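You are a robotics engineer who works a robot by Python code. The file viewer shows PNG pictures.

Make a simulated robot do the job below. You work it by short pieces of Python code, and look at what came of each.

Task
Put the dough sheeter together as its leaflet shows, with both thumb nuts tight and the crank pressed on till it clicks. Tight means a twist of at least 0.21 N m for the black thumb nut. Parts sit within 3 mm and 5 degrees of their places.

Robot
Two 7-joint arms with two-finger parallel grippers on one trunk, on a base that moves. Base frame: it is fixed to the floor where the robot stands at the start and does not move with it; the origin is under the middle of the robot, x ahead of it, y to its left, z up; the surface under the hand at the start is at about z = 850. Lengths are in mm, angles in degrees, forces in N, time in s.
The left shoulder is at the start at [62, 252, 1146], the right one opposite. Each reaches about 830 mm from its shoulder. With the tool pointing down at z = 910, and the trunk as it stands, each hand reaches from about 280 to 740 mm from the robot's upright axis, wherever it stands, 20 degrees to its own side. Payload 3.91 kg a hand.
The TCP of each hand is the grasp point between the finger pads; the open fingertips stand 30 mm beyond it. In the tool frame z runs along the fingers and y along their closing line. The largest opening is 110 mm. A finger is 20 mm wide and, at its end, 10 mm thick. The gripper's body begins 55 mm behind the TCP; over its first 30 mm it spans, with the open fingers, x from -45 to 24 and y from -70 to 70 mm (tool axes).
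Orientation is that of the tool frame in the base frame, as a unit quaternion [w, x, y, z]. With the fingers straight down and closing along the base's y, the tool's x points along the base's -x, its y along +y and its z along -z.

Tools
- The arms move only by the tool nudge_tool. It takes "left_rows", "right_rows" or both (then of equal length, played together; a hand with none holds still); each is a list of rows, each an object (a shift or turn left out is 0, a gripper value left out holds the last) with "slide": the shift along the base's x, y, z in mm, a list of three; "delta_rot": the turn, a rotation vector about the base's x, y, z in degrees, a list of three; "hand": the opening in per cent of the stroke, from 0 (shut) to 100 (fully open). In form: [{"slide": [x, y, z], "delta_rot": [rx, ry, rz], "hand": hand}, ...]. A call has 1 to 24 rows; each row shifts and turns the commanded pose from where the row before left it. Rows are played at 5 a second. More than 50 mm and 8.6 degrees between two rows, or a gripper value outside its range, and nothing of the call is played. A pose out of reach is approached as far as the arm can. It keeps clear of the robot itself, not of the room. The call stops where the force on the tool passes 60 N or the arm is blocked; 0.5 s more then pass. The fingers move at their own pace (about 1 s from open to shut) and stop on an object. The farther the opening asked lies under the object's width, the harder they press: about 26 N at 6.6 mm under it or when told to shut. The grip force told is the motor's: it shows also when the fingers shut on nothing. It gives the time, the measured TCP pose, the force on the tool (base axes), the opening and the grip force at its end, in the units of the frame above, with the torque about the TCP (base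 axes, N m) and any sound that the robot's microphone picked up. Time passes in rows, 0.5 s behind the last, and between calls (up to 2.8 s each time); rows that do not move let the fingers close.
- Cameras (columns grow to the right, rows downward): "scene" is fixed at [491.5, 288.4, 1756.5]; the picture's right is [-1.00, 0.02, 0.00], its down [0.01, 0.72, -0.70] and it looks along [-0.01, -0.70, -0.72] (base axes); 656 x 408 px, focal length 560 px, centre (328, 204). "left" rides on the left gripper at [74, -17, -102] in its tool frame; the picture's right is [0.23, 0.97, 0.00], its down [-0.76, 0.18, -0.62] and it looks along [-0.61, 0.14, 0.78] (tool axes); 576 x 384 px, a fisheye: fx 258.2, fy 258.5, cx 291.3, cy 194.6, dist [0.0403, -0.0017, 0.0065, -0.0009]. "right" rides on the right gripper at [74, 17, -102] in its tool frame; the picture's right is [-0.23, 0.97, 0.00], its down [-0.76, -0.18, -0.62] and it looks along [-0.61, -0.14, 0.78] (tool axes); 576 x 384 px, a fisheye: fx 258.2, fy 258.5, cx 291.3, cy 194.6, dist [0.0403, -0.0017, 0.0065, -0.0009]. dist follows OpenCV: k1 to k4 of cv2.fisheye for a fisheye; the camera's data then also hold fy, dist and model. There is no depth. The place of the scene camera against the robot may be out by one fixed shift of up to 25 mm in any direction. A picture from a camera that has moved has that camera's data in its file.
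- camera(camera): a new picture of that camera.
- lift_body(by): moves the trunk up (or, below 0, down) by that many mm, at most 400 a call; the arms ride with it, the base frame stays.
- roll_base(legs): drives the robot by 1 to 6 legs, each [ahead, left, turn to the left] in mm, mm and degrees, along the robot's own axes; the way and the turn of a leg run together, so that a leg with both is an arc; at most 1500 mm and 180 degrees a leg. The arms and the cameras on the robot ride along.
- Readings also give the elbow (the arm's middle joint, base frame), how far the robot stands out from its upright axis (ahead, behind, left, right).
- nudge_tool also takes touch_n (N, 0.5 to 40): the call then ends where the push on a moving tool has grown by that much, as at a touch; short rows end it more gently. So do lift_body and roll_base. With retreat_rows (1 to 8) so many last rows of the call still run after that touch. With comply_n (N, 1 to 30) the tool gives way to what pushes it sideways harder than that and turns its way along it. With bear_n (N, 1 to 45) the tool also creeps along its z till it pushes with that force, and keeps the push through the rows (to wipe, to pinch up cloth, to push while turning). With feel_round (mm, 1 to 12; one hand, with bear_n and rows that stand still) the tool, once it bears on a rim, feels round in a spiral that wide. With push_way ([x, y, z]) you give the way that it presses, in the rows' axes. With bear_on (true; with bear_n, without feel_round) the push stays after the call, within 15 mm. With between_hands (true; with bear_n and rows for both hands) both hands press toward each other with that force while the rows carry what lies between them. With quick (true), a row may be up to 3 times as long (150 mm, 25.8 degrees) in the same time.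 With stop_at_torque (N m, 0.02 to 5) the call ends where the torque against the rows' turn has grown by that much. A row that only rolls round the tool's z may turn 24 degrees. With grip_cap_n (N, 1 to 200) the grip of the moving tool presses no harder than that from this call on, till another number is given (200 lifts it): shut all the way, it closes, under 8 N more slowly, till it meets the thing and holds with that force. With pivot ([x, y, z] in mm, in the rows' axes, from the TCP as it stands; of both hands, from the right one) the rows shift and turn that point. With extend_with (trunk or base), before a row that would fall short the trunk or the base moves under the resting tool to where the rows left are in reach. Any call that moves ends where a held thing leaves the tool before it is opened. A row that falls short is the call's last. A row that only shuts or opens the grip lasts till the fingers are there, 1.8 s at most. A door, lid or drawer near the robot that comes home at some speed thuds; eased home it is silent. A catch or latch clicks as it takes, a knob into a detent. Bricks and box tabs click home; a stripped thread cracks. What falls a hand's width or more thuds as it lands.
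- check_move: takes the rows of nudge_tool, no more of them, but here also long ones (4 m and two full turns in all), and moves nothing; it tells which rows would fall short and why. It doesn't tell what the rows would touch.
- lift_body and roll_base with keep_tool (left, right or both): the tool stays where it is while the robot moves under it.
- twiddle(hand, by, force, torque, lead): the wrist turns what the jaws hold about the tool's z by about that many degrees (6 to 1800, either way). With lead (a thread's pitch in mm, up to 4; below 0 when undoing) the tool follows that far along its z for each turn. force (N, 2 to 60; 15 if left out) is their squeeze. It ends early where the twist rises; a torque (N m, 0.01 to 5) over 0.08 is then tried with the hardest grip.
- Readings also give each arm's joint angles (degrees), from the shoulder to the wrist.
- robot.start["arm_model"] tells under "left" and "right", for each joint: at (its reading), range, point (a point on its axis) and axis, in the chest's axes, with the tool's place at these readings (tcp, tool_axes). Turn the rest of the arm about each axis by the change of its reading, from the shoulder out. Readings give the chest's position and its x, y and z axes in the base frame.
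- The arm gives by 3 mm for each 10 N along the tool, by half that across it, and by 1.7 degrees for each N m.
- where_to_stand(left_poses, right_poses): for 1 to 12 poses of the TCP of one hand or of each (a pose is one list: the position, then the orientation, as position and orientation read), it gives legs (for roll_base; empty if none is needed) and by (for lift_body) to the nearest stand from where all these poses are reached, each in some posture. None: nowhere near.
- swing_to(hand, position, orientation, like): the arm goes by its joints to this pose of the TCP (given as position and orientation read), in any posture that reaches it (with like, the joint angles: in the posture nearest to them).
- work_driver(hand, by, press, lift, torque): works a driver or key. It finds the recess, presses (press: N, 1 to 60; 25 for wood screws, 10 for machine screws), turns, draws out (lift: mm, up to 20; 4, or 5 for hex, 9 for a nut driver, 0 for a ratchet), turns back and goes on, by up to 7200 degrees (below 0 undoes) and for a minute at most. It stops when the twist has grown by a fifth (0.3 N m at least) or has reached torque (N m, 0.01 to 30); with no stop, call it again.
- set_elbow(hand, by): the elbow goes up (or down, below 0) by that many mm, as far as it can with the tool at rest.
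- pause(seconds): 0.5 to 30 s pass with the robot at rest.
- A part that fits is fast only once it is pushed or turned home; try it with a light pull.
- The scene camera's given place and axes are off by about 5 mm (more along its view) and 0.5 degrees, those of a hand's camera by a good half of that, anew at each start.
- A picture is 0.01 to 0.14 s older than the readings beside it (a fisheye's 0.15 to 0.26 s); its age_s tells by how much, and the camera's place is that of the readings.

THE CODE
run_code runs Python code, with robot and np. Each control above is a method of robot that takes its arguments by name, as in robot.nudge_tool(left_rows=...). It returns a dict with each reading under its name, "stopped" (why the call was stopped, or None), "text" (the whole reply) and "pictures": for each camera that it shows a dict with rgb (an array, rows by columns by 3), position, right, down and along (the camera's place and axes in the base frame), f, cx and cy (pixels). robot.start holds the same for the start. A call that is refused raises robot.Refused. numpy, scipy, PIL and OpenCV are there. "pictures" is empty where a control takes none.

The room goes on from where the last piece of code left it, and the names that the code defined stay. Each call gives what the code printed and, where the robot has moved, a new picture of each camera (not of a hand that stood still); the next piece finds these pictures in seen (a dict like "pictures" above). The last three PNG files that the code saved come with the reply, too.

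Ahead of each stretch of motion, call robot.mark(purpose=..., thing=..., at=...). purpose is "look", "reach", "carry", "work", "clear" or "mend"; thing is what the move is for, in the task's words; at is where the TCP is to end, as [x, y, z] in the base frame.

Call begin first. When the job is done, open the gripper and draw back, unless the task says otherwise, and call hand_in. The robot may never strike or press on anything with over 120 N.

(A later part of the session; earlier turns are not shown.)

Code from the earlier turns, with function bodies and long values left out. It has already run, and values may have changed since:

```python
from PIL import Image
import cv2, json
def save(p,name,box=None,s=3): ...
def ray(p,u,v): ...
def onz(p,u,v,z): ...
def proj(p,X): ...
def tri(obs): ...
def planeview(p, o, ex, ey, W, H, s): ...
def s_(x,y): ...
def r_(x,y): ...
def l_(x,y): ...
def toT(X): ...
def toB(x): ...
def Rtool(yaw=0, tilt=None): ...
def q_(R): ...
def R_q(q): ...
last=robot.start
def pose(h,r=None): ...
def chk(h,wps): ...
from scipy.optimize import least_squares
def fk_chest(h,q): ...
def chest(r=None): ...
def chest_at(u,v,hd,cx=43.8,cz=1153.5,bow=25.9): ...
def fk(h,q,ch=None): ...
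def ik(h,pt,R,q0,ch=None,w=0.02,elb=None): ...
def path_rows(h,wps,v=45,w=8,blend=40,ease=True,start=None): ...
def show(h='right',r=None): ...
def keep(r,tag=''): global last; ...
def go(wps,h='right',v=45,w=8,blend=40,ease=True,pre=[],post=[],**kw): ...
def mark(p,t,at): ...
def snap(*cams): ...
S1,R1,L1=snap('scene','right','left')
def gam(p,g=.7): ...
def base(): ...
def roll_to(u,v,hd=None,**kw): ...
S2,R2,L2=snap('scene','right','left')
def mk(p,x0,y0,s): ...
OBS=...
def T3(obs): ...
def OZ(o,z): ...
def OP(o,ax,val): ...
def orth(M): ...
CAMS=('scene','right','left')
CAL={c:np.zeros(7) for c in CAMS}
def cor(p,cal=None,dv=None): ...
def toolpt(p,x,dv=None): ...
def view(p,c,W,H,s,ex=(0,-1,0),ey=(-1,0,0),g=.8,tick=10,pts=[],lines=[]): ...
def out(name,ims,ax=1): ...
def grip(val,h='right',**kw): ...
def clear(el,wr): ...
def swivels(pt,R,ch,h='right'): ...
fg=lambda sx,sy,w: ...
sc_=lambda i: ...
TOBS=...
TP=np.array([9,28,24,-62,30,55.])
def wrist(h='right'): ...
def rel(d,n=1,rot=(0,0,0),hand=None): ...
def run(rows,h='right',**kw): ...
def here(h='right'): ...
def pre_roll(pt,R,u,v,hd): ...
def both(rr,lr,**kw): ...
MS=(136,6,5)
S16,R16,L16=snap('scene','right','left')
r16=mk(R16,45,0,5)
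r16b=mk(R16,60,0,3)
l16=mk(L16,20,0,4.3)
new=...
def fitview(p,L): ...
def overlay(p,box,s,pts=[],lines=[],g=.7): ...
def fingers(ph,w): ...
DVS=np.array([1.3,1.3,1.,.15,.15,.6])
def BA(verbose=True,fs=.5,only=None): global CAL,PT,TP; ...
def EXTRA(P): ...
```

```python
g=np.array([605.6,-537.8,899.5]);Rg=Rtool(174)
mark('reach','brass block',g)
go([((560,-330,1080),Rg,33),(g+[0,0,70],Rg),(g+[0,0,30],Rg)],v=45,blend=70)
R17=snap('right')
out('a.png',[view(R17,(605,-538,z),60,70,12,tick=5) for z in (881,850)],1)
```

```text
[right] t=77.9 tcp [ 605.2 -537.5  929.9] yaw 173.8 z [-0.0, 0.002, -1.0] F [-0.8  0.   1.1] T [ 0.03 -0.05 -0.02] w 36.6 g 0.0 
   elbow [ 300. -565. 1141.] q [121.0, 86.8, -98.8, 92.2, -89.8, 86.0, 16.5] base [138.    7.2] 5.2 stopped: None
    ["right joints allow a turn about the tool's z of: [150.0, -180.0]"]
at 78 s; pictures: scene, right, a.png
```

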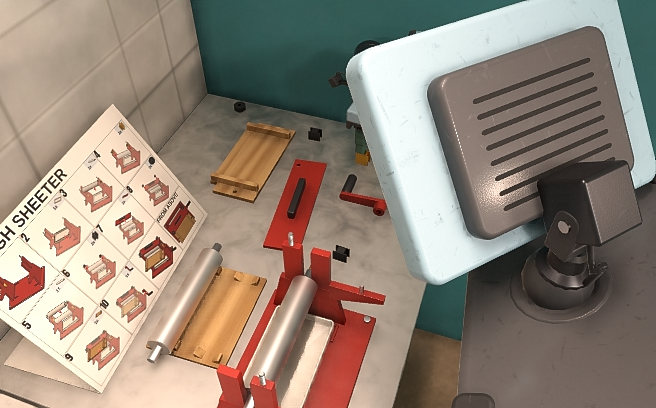

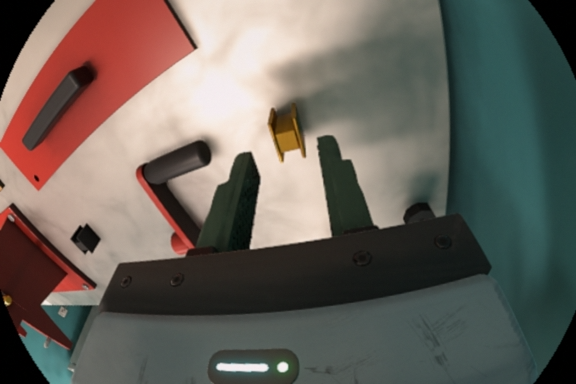

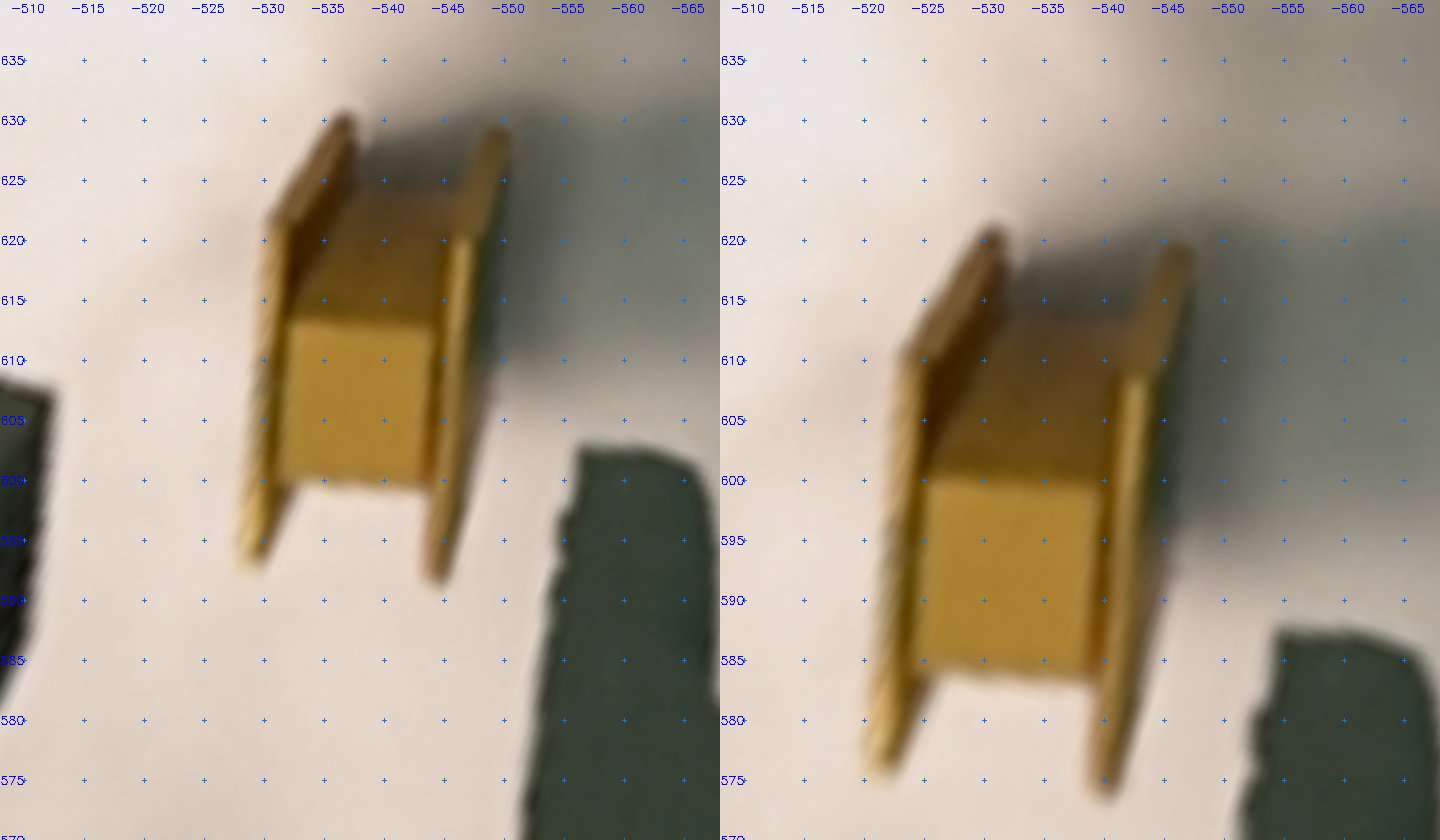

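```python
g=np.array([606,-537.8,898.5]);Rg=Rtool(175.2)
go([(g,Rg)],v=20)
grip(0);G1=here();R18=snap('right')
assert 15<last['right_gripper_width']<20
mark('carry','brass block',(580.5,129.6,1020))
go([(g+[0,10,90],Rg),((590,-230,1150),Rtool(180)),((580,129.6,1150),None),((580,129.6,1106),None)],v=48,blend=60)
S19,R19,L19=snap('scene','right','left')
zb=here()[2]-(G1[2]-850)
out('a.png',[view(R19,(581,129.6,z),50,90,10,tick=5) for z in (1045,zb,zb+30)],1)
out('b.png',[view(p,(581,136,1065),90,90,8,ex=(-1,0,0),ey=(0,0,-1),tick=5) for p in (S19,L19)],1)
```

```text
[right] t=79.1 tcp [ 606.  -538.2  897.7] yaw 175.5 z [-0.0, 0.002, -1.0] F [ 0.9 -0.8  0.3] T [ 0.01 -0.04 -0.03] w 36.6 g 0.0 
   elbow [ 301. -562. 1141.] q [117.3, 86.0, -100.4, 91.2, -90.0, 80.8, 14.8] base [138.    7.2] 5.2 stopped: None
    ["right joints allow a turn about the tool's z of: [150.0, -180.0]"]
[right] t=79.9 tcp [ 606.1 -538.2  897.7] yaw 175.5 z [-0.0, 0.002, -1.0] F [-0.1  0.3  0.2] T [ 0.    0.02 -0.02] w 18.0 g 26.0 
   elbow [ 301. -562. 1141.] q [117.3, 86.0, -100.4, 91.2, -90.0, 80.8, 14.8] base [138.    7.2] 5.2 stopped: None
    ['left_mean force: [0.0, 0.1, -0.29]', 'right_mean force: [-0.12, -0.33, 0.25]', "right joints allow a turn about the tool's z of: [150.0, -180.0]"]
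[right] t=84.4 tcp [ 579.8  129.8 1105.5] yaw 180.0 z [0.002, 0.0, -1.0] F [ 0.1 -0.3 -1.2] T [ 0.    0.   -0.01] w 18.0 g 25.7 
   elbow [ 525. -171. 1269.] q [138.3, -1.6, -91.1, 77.6, -68.1, 93.1, 84.6] base [138.    7.2] 5.2 stopped: None
    ["right joints allow a turn about the tool's z of: [110.0, -260.0]"]
at 84 s; pictures: scene, right, a.png, b.png
```

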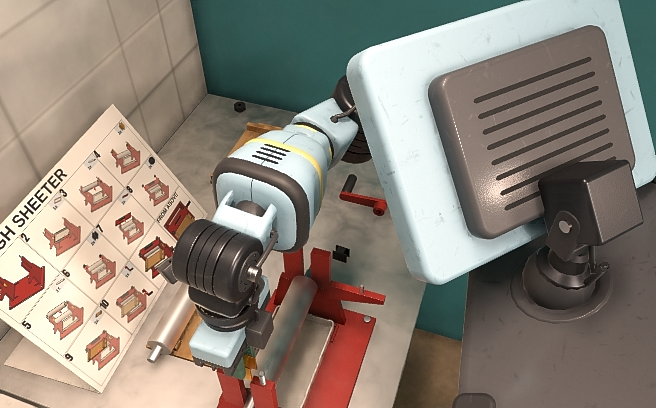

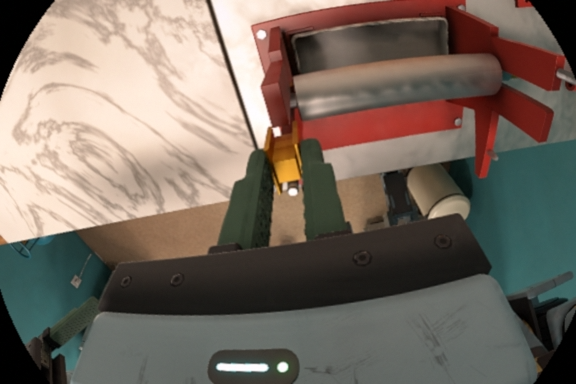

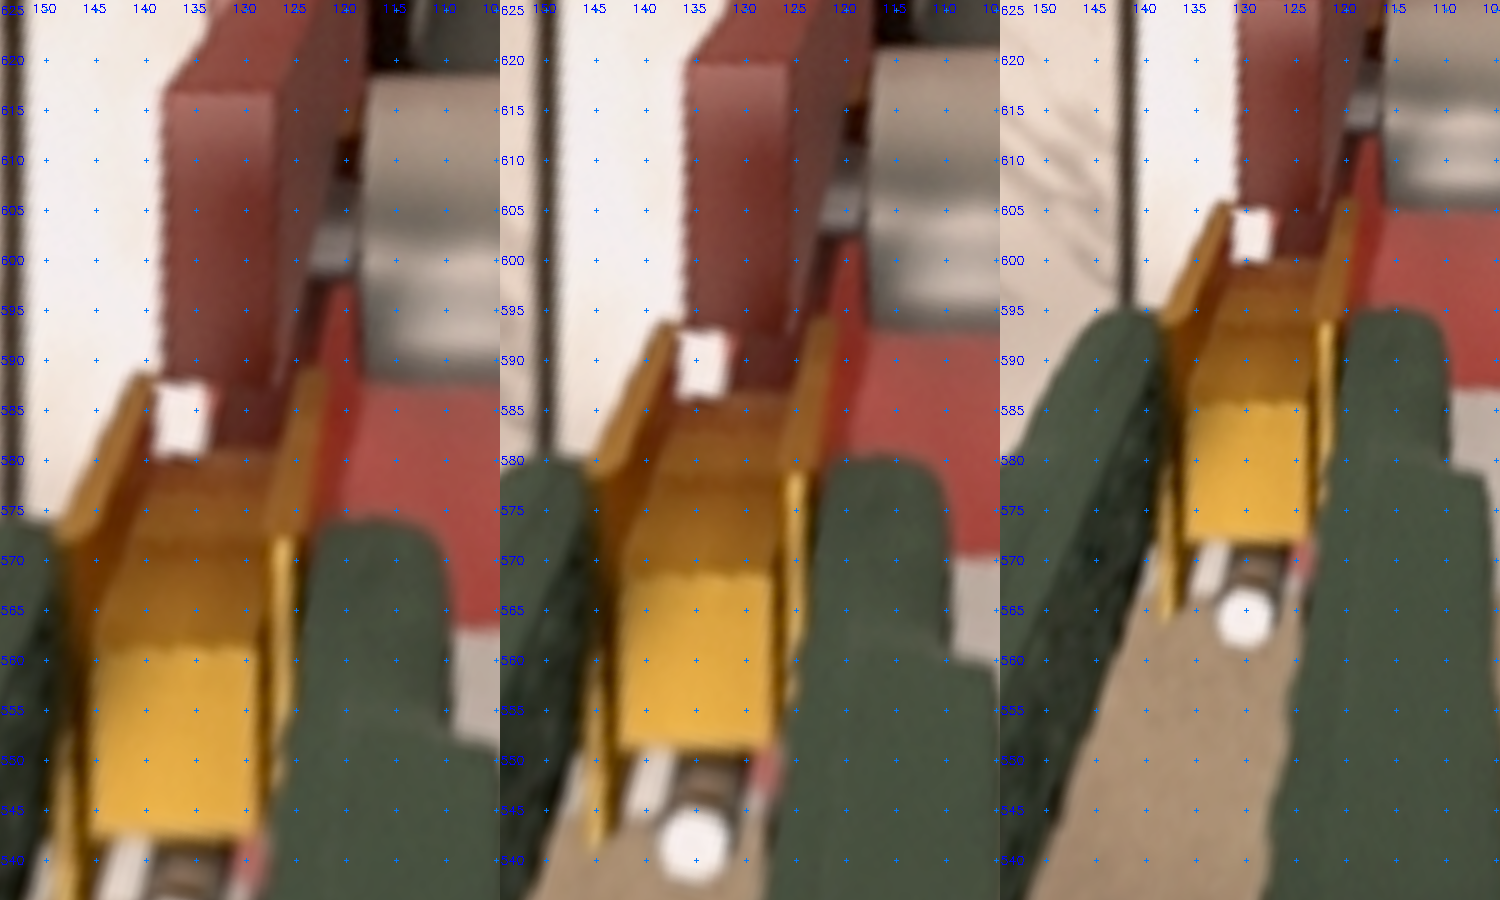

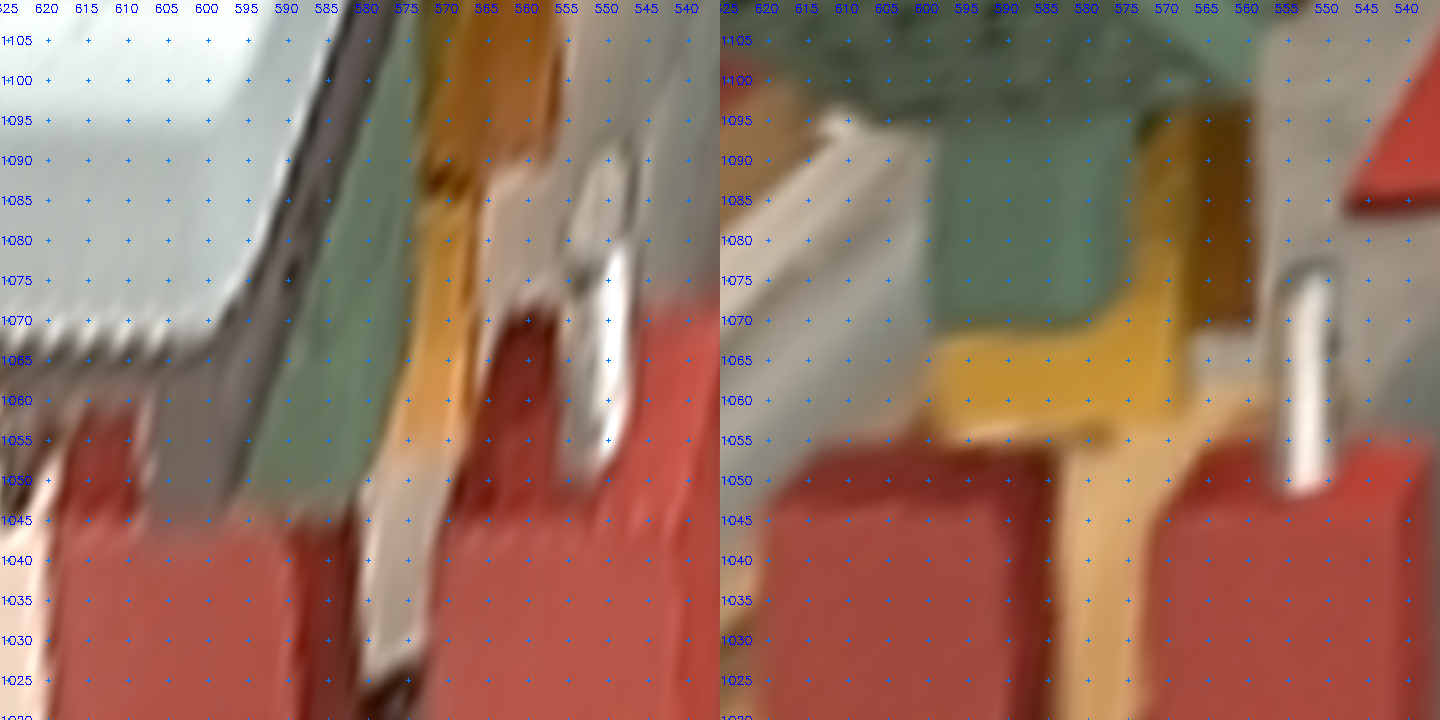

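```python
def slotcheck(vc,off,h,vp=None):
    global Sx,Rx,Lx
    Sx,Rx,Lx=snap('scene','right','left')
    zb=here()[2]-off
    out('a.png',[view(Rx,(581,vc,z),50,90,10,tick=5) for z in (1045,zb,zb+h)],1)
    out('b.png',[view(p,(581,vc+6,zb+5),90,90,8,ex=(-1,0,0),ey=(0,0,-1),tick=5) for p in (Sx,Lx)],1)
run(rel((-2.2,2.6,-9),2))
slotcheck(129.6,G1[2]-850,30)
```

```text
[right] t=85.0 tcp [ 577.   130.9 1097.8] yaw 180.0 z [0.002, 0.0, -1.0] F [ 1.  -0.4 -1.6] T [0.   0.02 0.  ] w 18.0 g 25.7 
   elbow [ 525. -170. 1263.] q [137.7, -1.9, -91.5, 78.4, -68.6, 92.3, 85.4] base [138.    7.2] 5.2 stopped: None
    ["right joints allow a turn about the tool's z of: [100.0, -260.0]"]
at 85 s; pictures: scene, right, a.png, b.png
```

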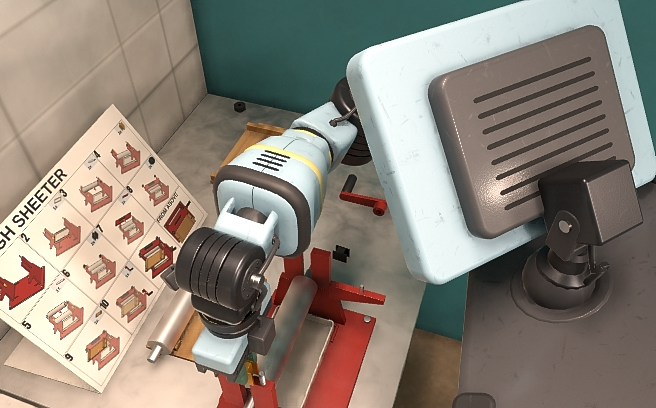

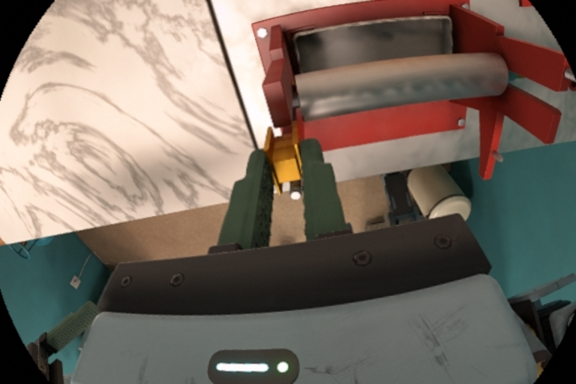

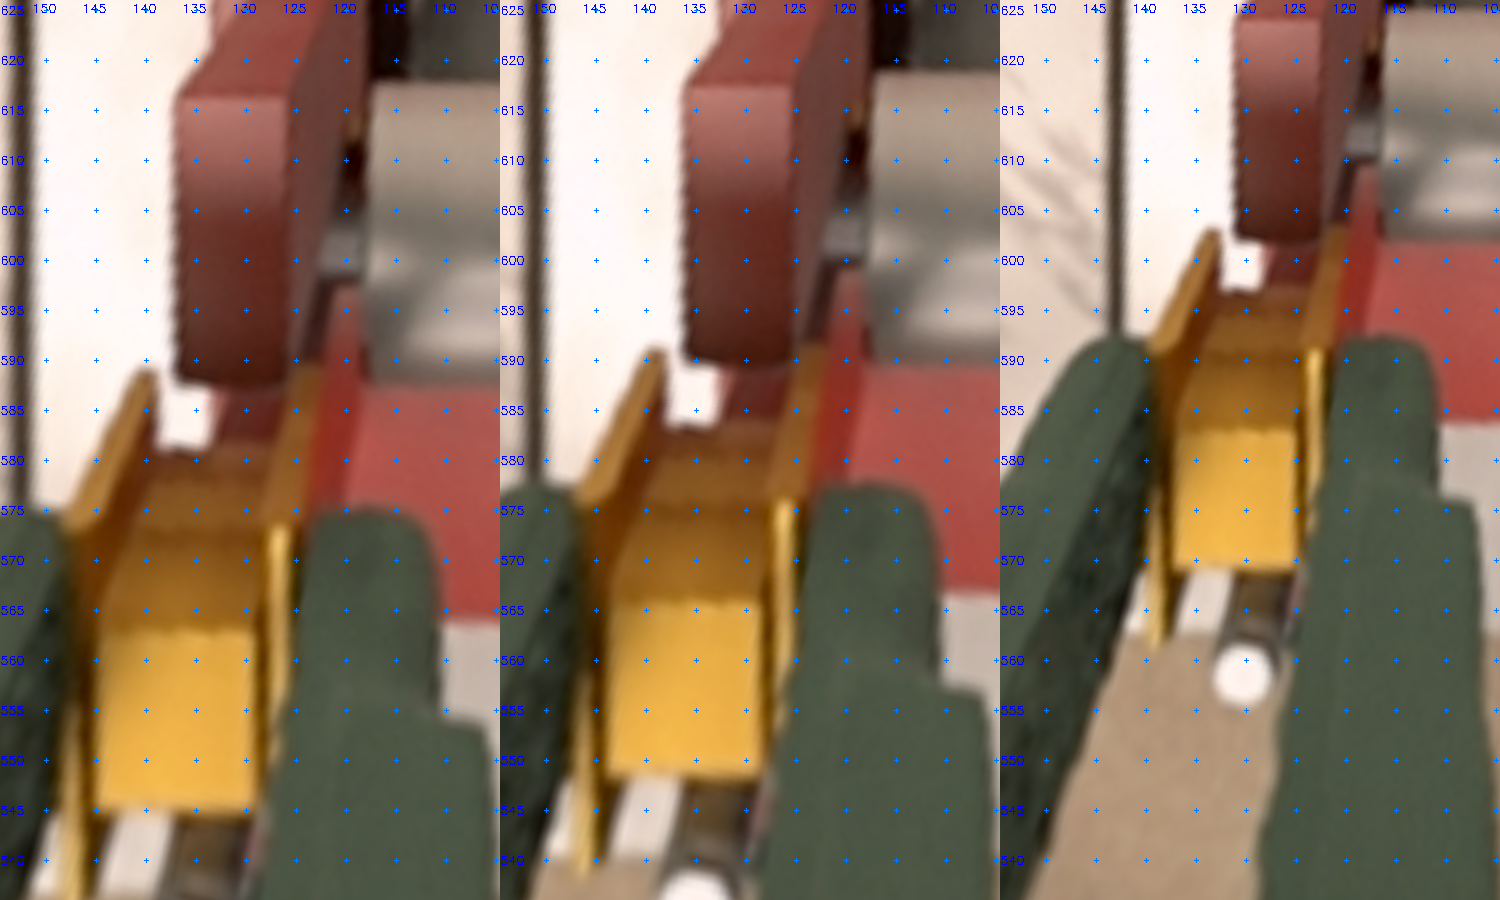

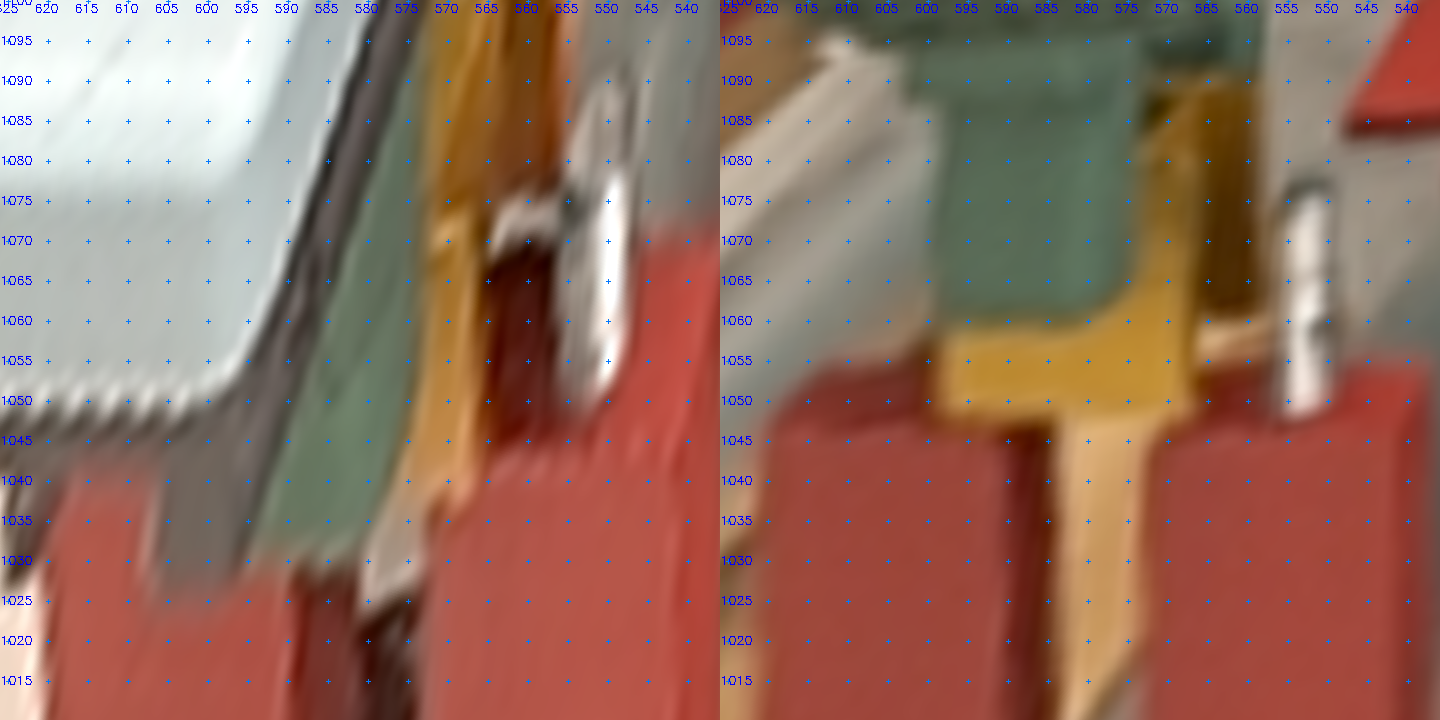

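```python
run(rel((.2,.3,-3))+rel((0,0,-68),15)+rel((0,0,-12),5),touch_n=6)
slotcheck(129.6,G1[2]-850,30)
```

```text
[right] t=89.7 tcp [ 579.4  133.  1021.2] yaw 179.9 z [0.004, 0.001, -1.0] F [ 2.9 -1.1  0.4] T [ 0.   -0.04 -0.03] w 18.0 g 26.0 
   elbow [ 538. -172. 1227.] q [131.4, -1.4, -96.4, 82.8, -74.2, 85.6, 87.8] base [138.    7.2] 5.2 stopped: stopped in row 21 (right hand): the force on the tool changed by as much as was asked; the commanded pose now lies on the row's line, as far along as the tool got
    ["right joints allow a turn about the tool's z of: [90.0, -260.0]", "stopped in row 21 (right hand): the force on the tool changed by as much as was asked; the commanded pose now lies on the row's line, as far along as the tool got"]
at 90 s; pictures: scene, right, a.png, b.png
```

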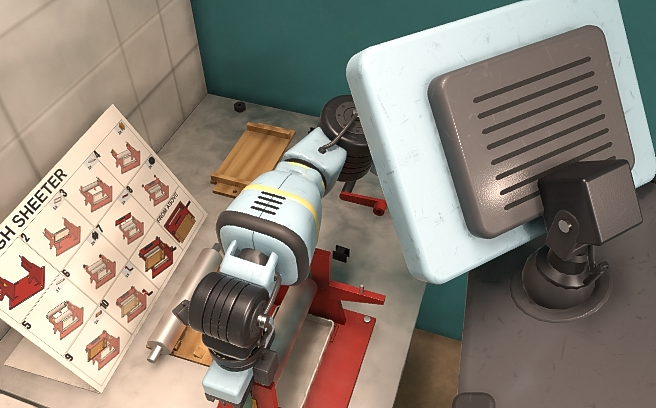

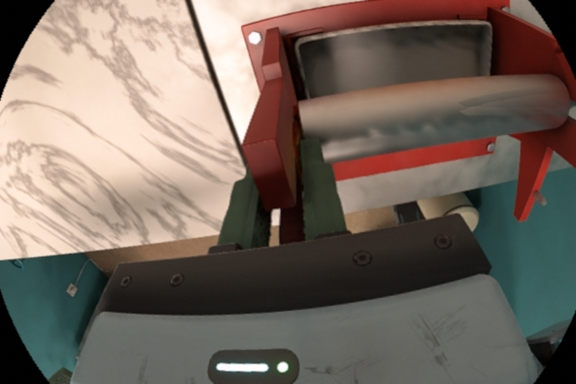

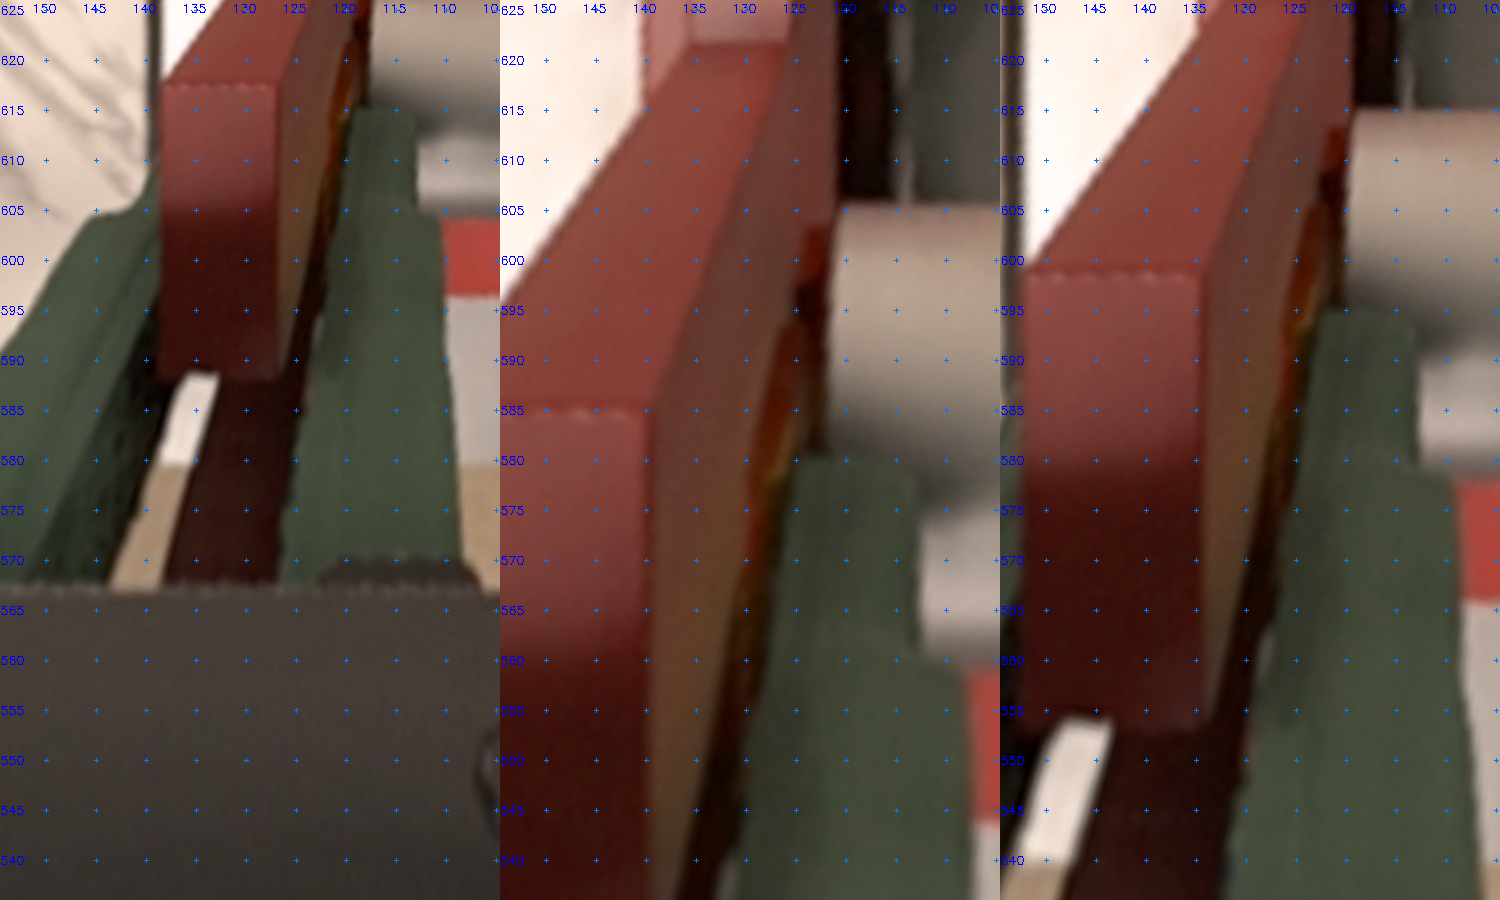

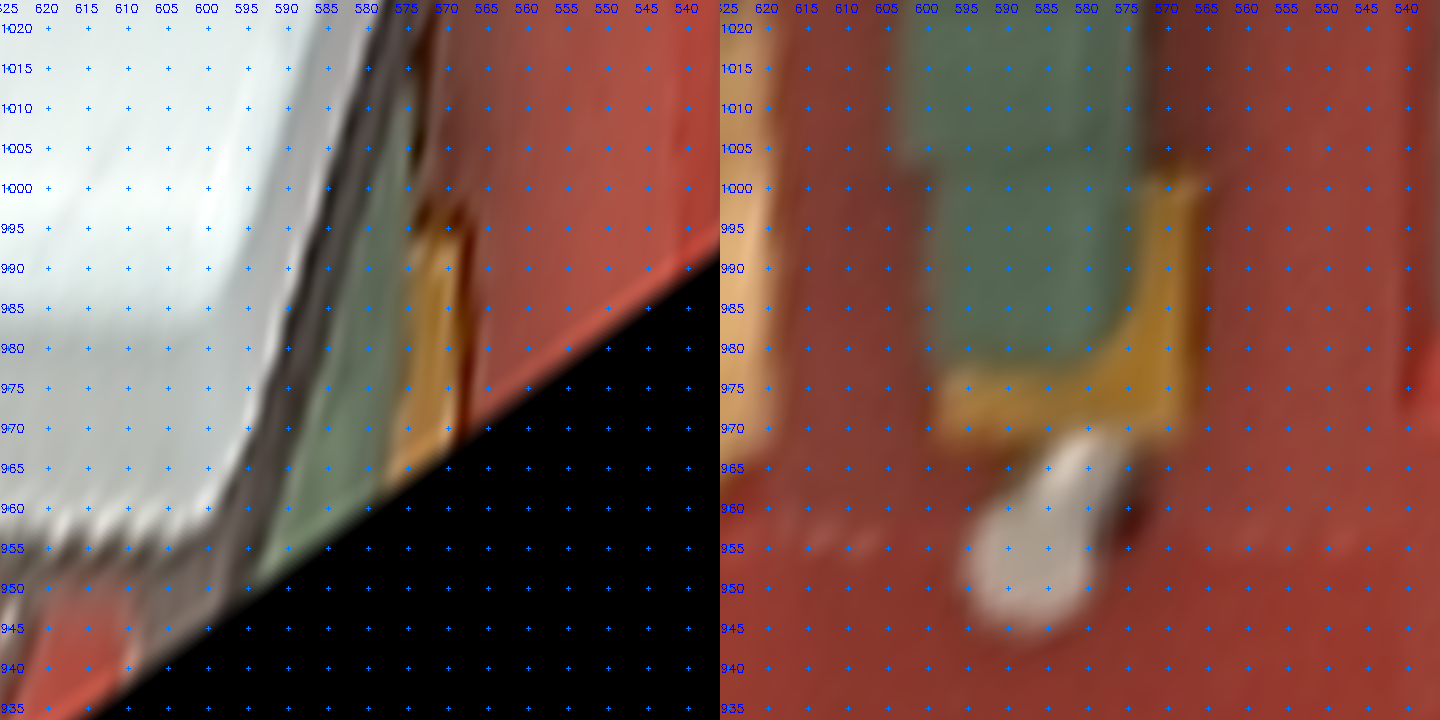

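```python
g=np.array([425.7,-535.3,898.5]);Rg=Rtool(180.5)
wps=[((580,131,1135),None),((570,-230,1135),None),((500,-490,1020),Rg),(g+[0,0,75],Rg),(g+[0,0,30],Rg)]
rows=path_rows('right',wps,v=49,blend=50);print(len(rows),robot.check_move(right_rows=rows)['text'])
mark('clear','brass block',(580,131,1120))
grip(31)
mark('reach','second brass block',g)
go(wps,v=49,blend=50)
R20=snap('right')
out('a.png',[view(R20,(425,-535,z),60,70,12,tick=5) for z in (880,850)],1)
```

```text
21 every row is in reach
[right] t=90.2 tcp [ 578.2  132.7 1020.2] yaw 179.9 z [0.004, 0.001, -1.0] F [ 0.5 -0.7 -0.6] T [-0.01 -0.    0.  ] w 34.2 g 0.1 
   elbow [ 538. -172. 1229.] q [131.4, -1.4, -96.4, 83.0, -74.2, 85.5, 88.0] base [137.9   7.2] 5.2 stopped: None
    ['left_mean force: [0.14, 0.04, -0.23]', 'right_mean force: [0.98, -0.62, -0.18]', "right joints allow a turn about the tool's z of: [90.0, -260.0]"]
[right] t=94.8 tcp [ 425.2 -535.2  929.3] yaw -179.5 z [-0.001, -0.004, -1.0] F [-0.9  0.4  0. ] T [ 0.04 -0.04 -0.03] w 34.2 g 0.1 
   elbow [ 117. -556. 1116.] q [126.9, 118.8, -100.8, 122.6, -95.3, 91.9, 8.8] base [138.    7.2] 5.2 stopped: None
    ["right joints allow a turn about the tool's z of: [160.0, -180.0]"]
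at 95 s; pictures: scene, right, a.png
```

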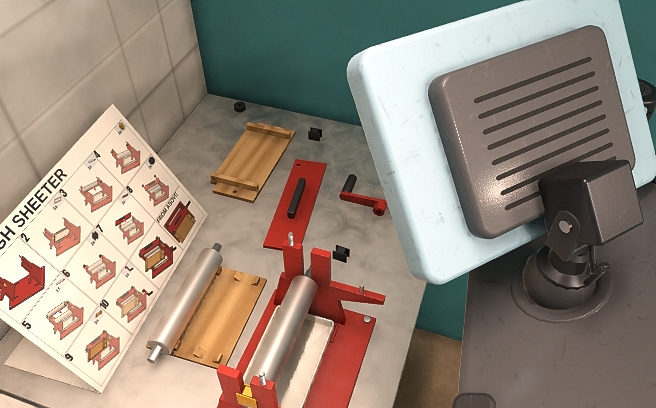

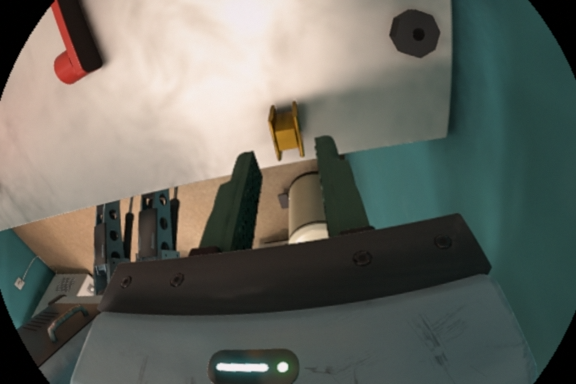

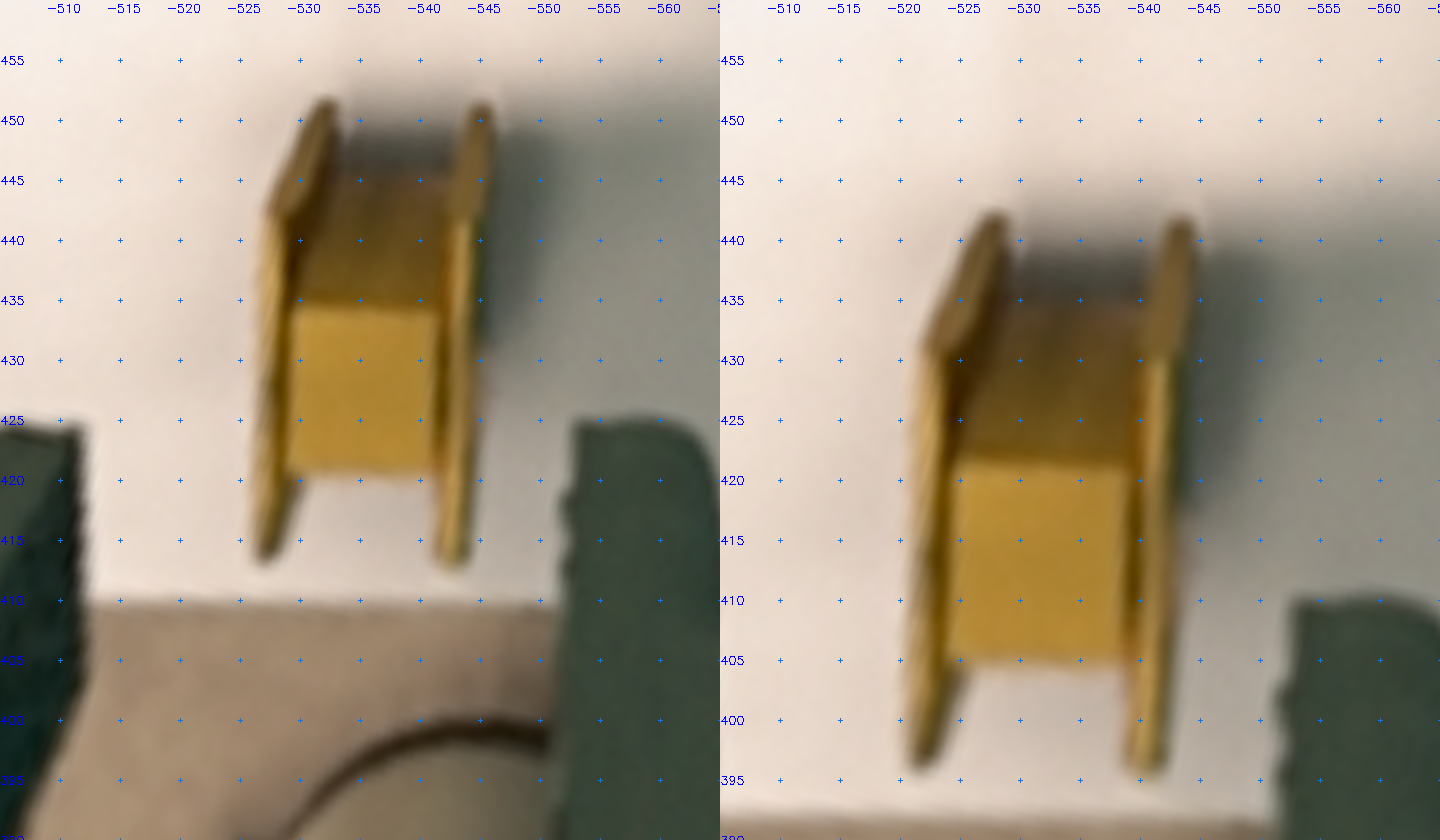

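```python
g=np.array([427.4,-535.3,898.2]);Rg=Rtool(178.3)
go([(g,Rg)],v=20)
grip(0);G2=here()
assert 15<last['right_gripper_width']<20
mark('carry','second brass block',(580.5,-102,1020))
go([(g+[8,3,80],Rg),((530,-470,1050),Rtool(180)),((578,-260,1145),Rtool(180)),((578,-101,1145),None),((578,-101,1102),None)],v=48,blend=50)
slotcheck(-102,G2[2]-850,30)
```

```text
[right] t=96.0 tcp [ 427.1 -535.7  898.8] yaw 178.4 z [-0.003, -0.005, -1.0] F [0.4 0.  0.3] T [ 0.    0.   -0.01] w 34.2 g 0.0 
   elbow [ 126. -560. 1116.] q [125.0, 117.8, -105.6, 121.6, -97.8, 85.8, 11.2] base [138.    7.2] 5.2 stopped: None
    ["right joints allow a turn about the tool's z of: [160.0, -180.0]"]
[right] t=96.6 tcp [ 427.2 -535.7  898.8] yaw 178.3 z [-0.003, -0.005, -1.0] F [1.3 0.  0. ] T [0.01 0.04 0.01] w 18.2 g 25.9 
   elbow [ 126. -560. 1116.] q [125.0, 117.8, -105.6, 121.6, -97.8, 85.8, 11.2] base [138.    7.2] 5.2 stopped: None
    ['left_mean force: [0.19, 0.09, 0.46]', 'right_mean force: [-0.16, 0.24, 0.43]', "right joints allow a turn about the tool's z of: [160.0, -180.0]"]
[right] t=100.2 tcp [ 578.9 -100.6 1101.9] yaw 179.9 z [0.001, 0.006, -1.0] F [-0.1  0.2 -1.5] T [ 0.01 -0.02  0.02] w 18.1 g 25.8 
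   elbow [ 499. -396. 1236.] q [135.1, 37.9, -86.4, 111.5, -70.4, 98.1, 80.7] base [138.    7.2] 5.2 stopped: None
    ["right joints allow a turn about the tool's z of: [100.0, -250.0]"]
at 100 s; pictures: scene, right, a.png, b.png
```

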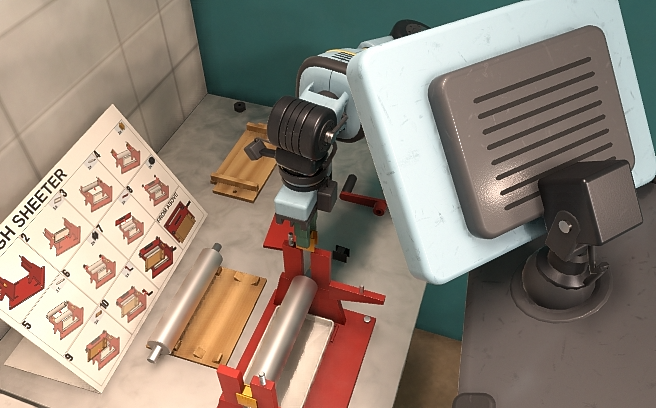

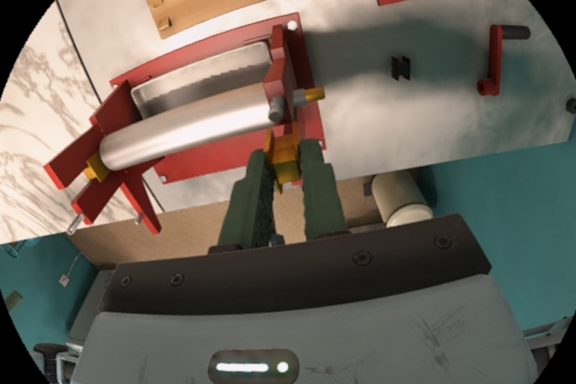

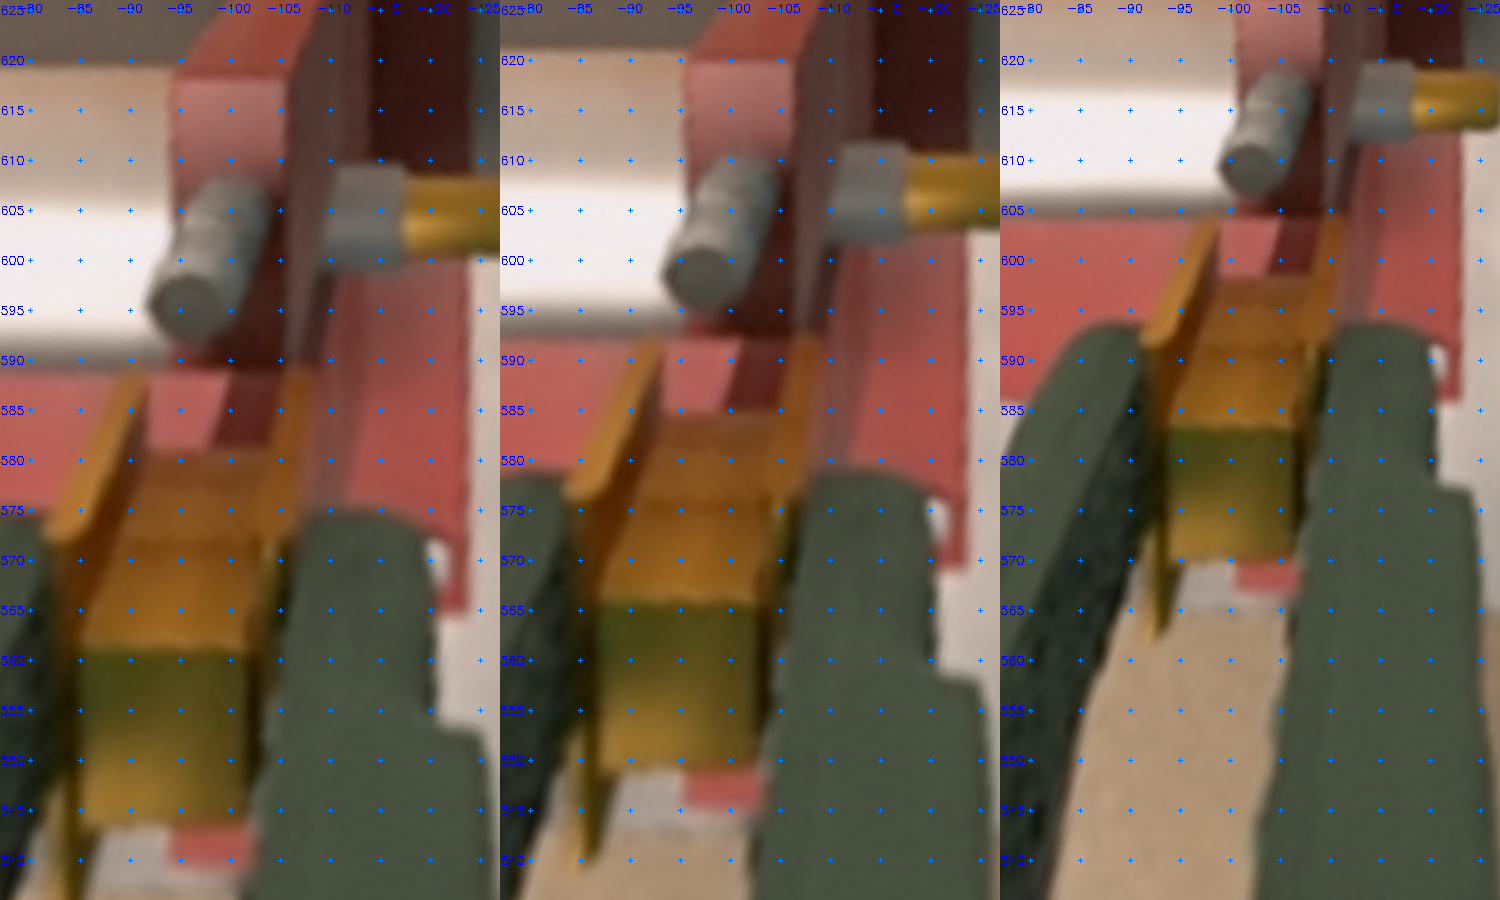

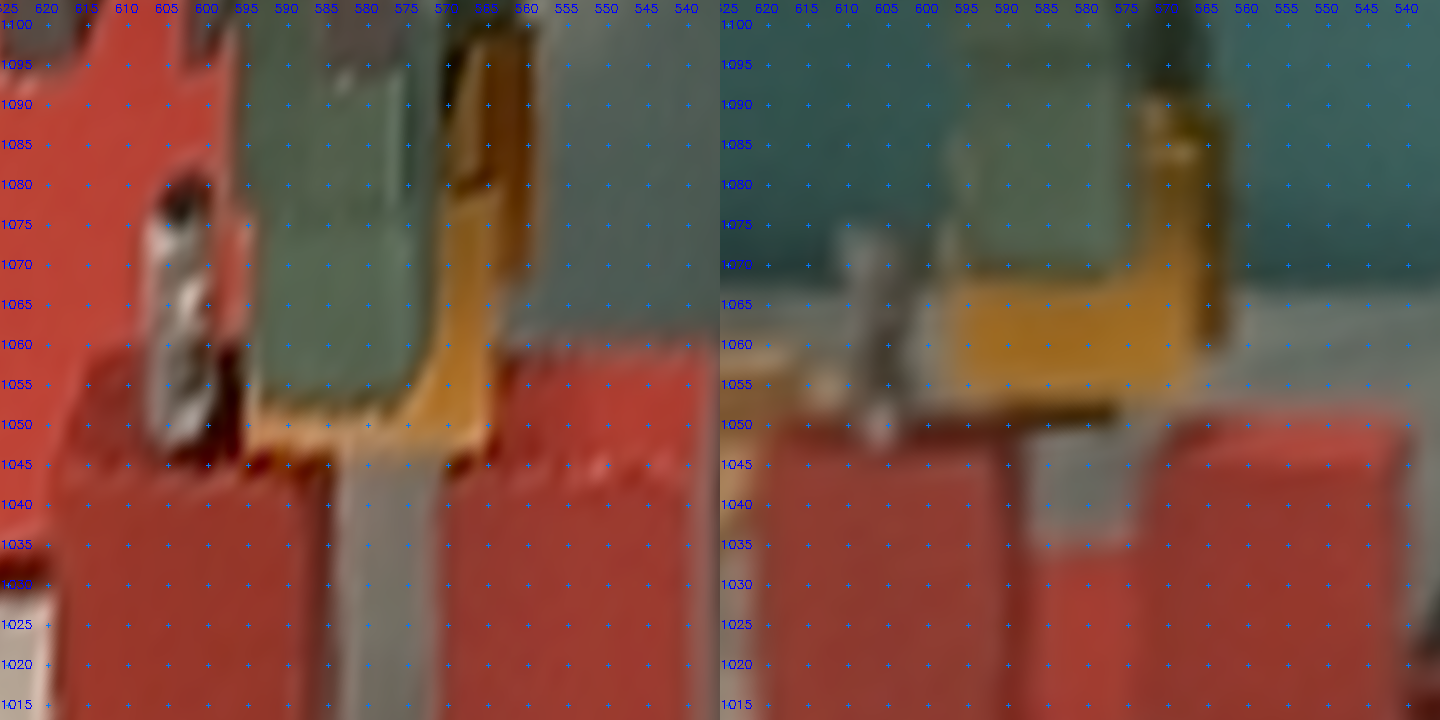

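```python
run(rel((.6,.2,-3))+rel((0,0,-72),16)+rel((0,0,-13),5),touch_n=6)
slotcheck(-102,G2[2]-850,30)
```

```text
[right] t=105.0 tcp [ 578.9 -101.1 1021.9] yaw 179.9 z [0.003, 0.007, -1.0] F [ 1.3 -0.3  0.7] T [ 0.01 -0.01  0.03] w 18.1 g 25.8 
   elbow [ 508. -403. 1198.] q [126.9, 39.3, -90.6, 116.3, -79.8, 91.5, 82.2] base [138.    7.2] 5.2 stopped: stopped in row 22 (right hand): the force on the tool changed by as much as was asked; the commanded pose now lies on the row's line, as far along as the tool got
    ["right joints allow a turn about the tool's z of: [90.0, -250.0]", "stopped in row 22 (right hand): the force on the tool changed by as much as was asked; the commanded pose now lies on the row's line, as far along as the tool got"]
at 105 s; pictures: scene, right, a.png, b.png
```

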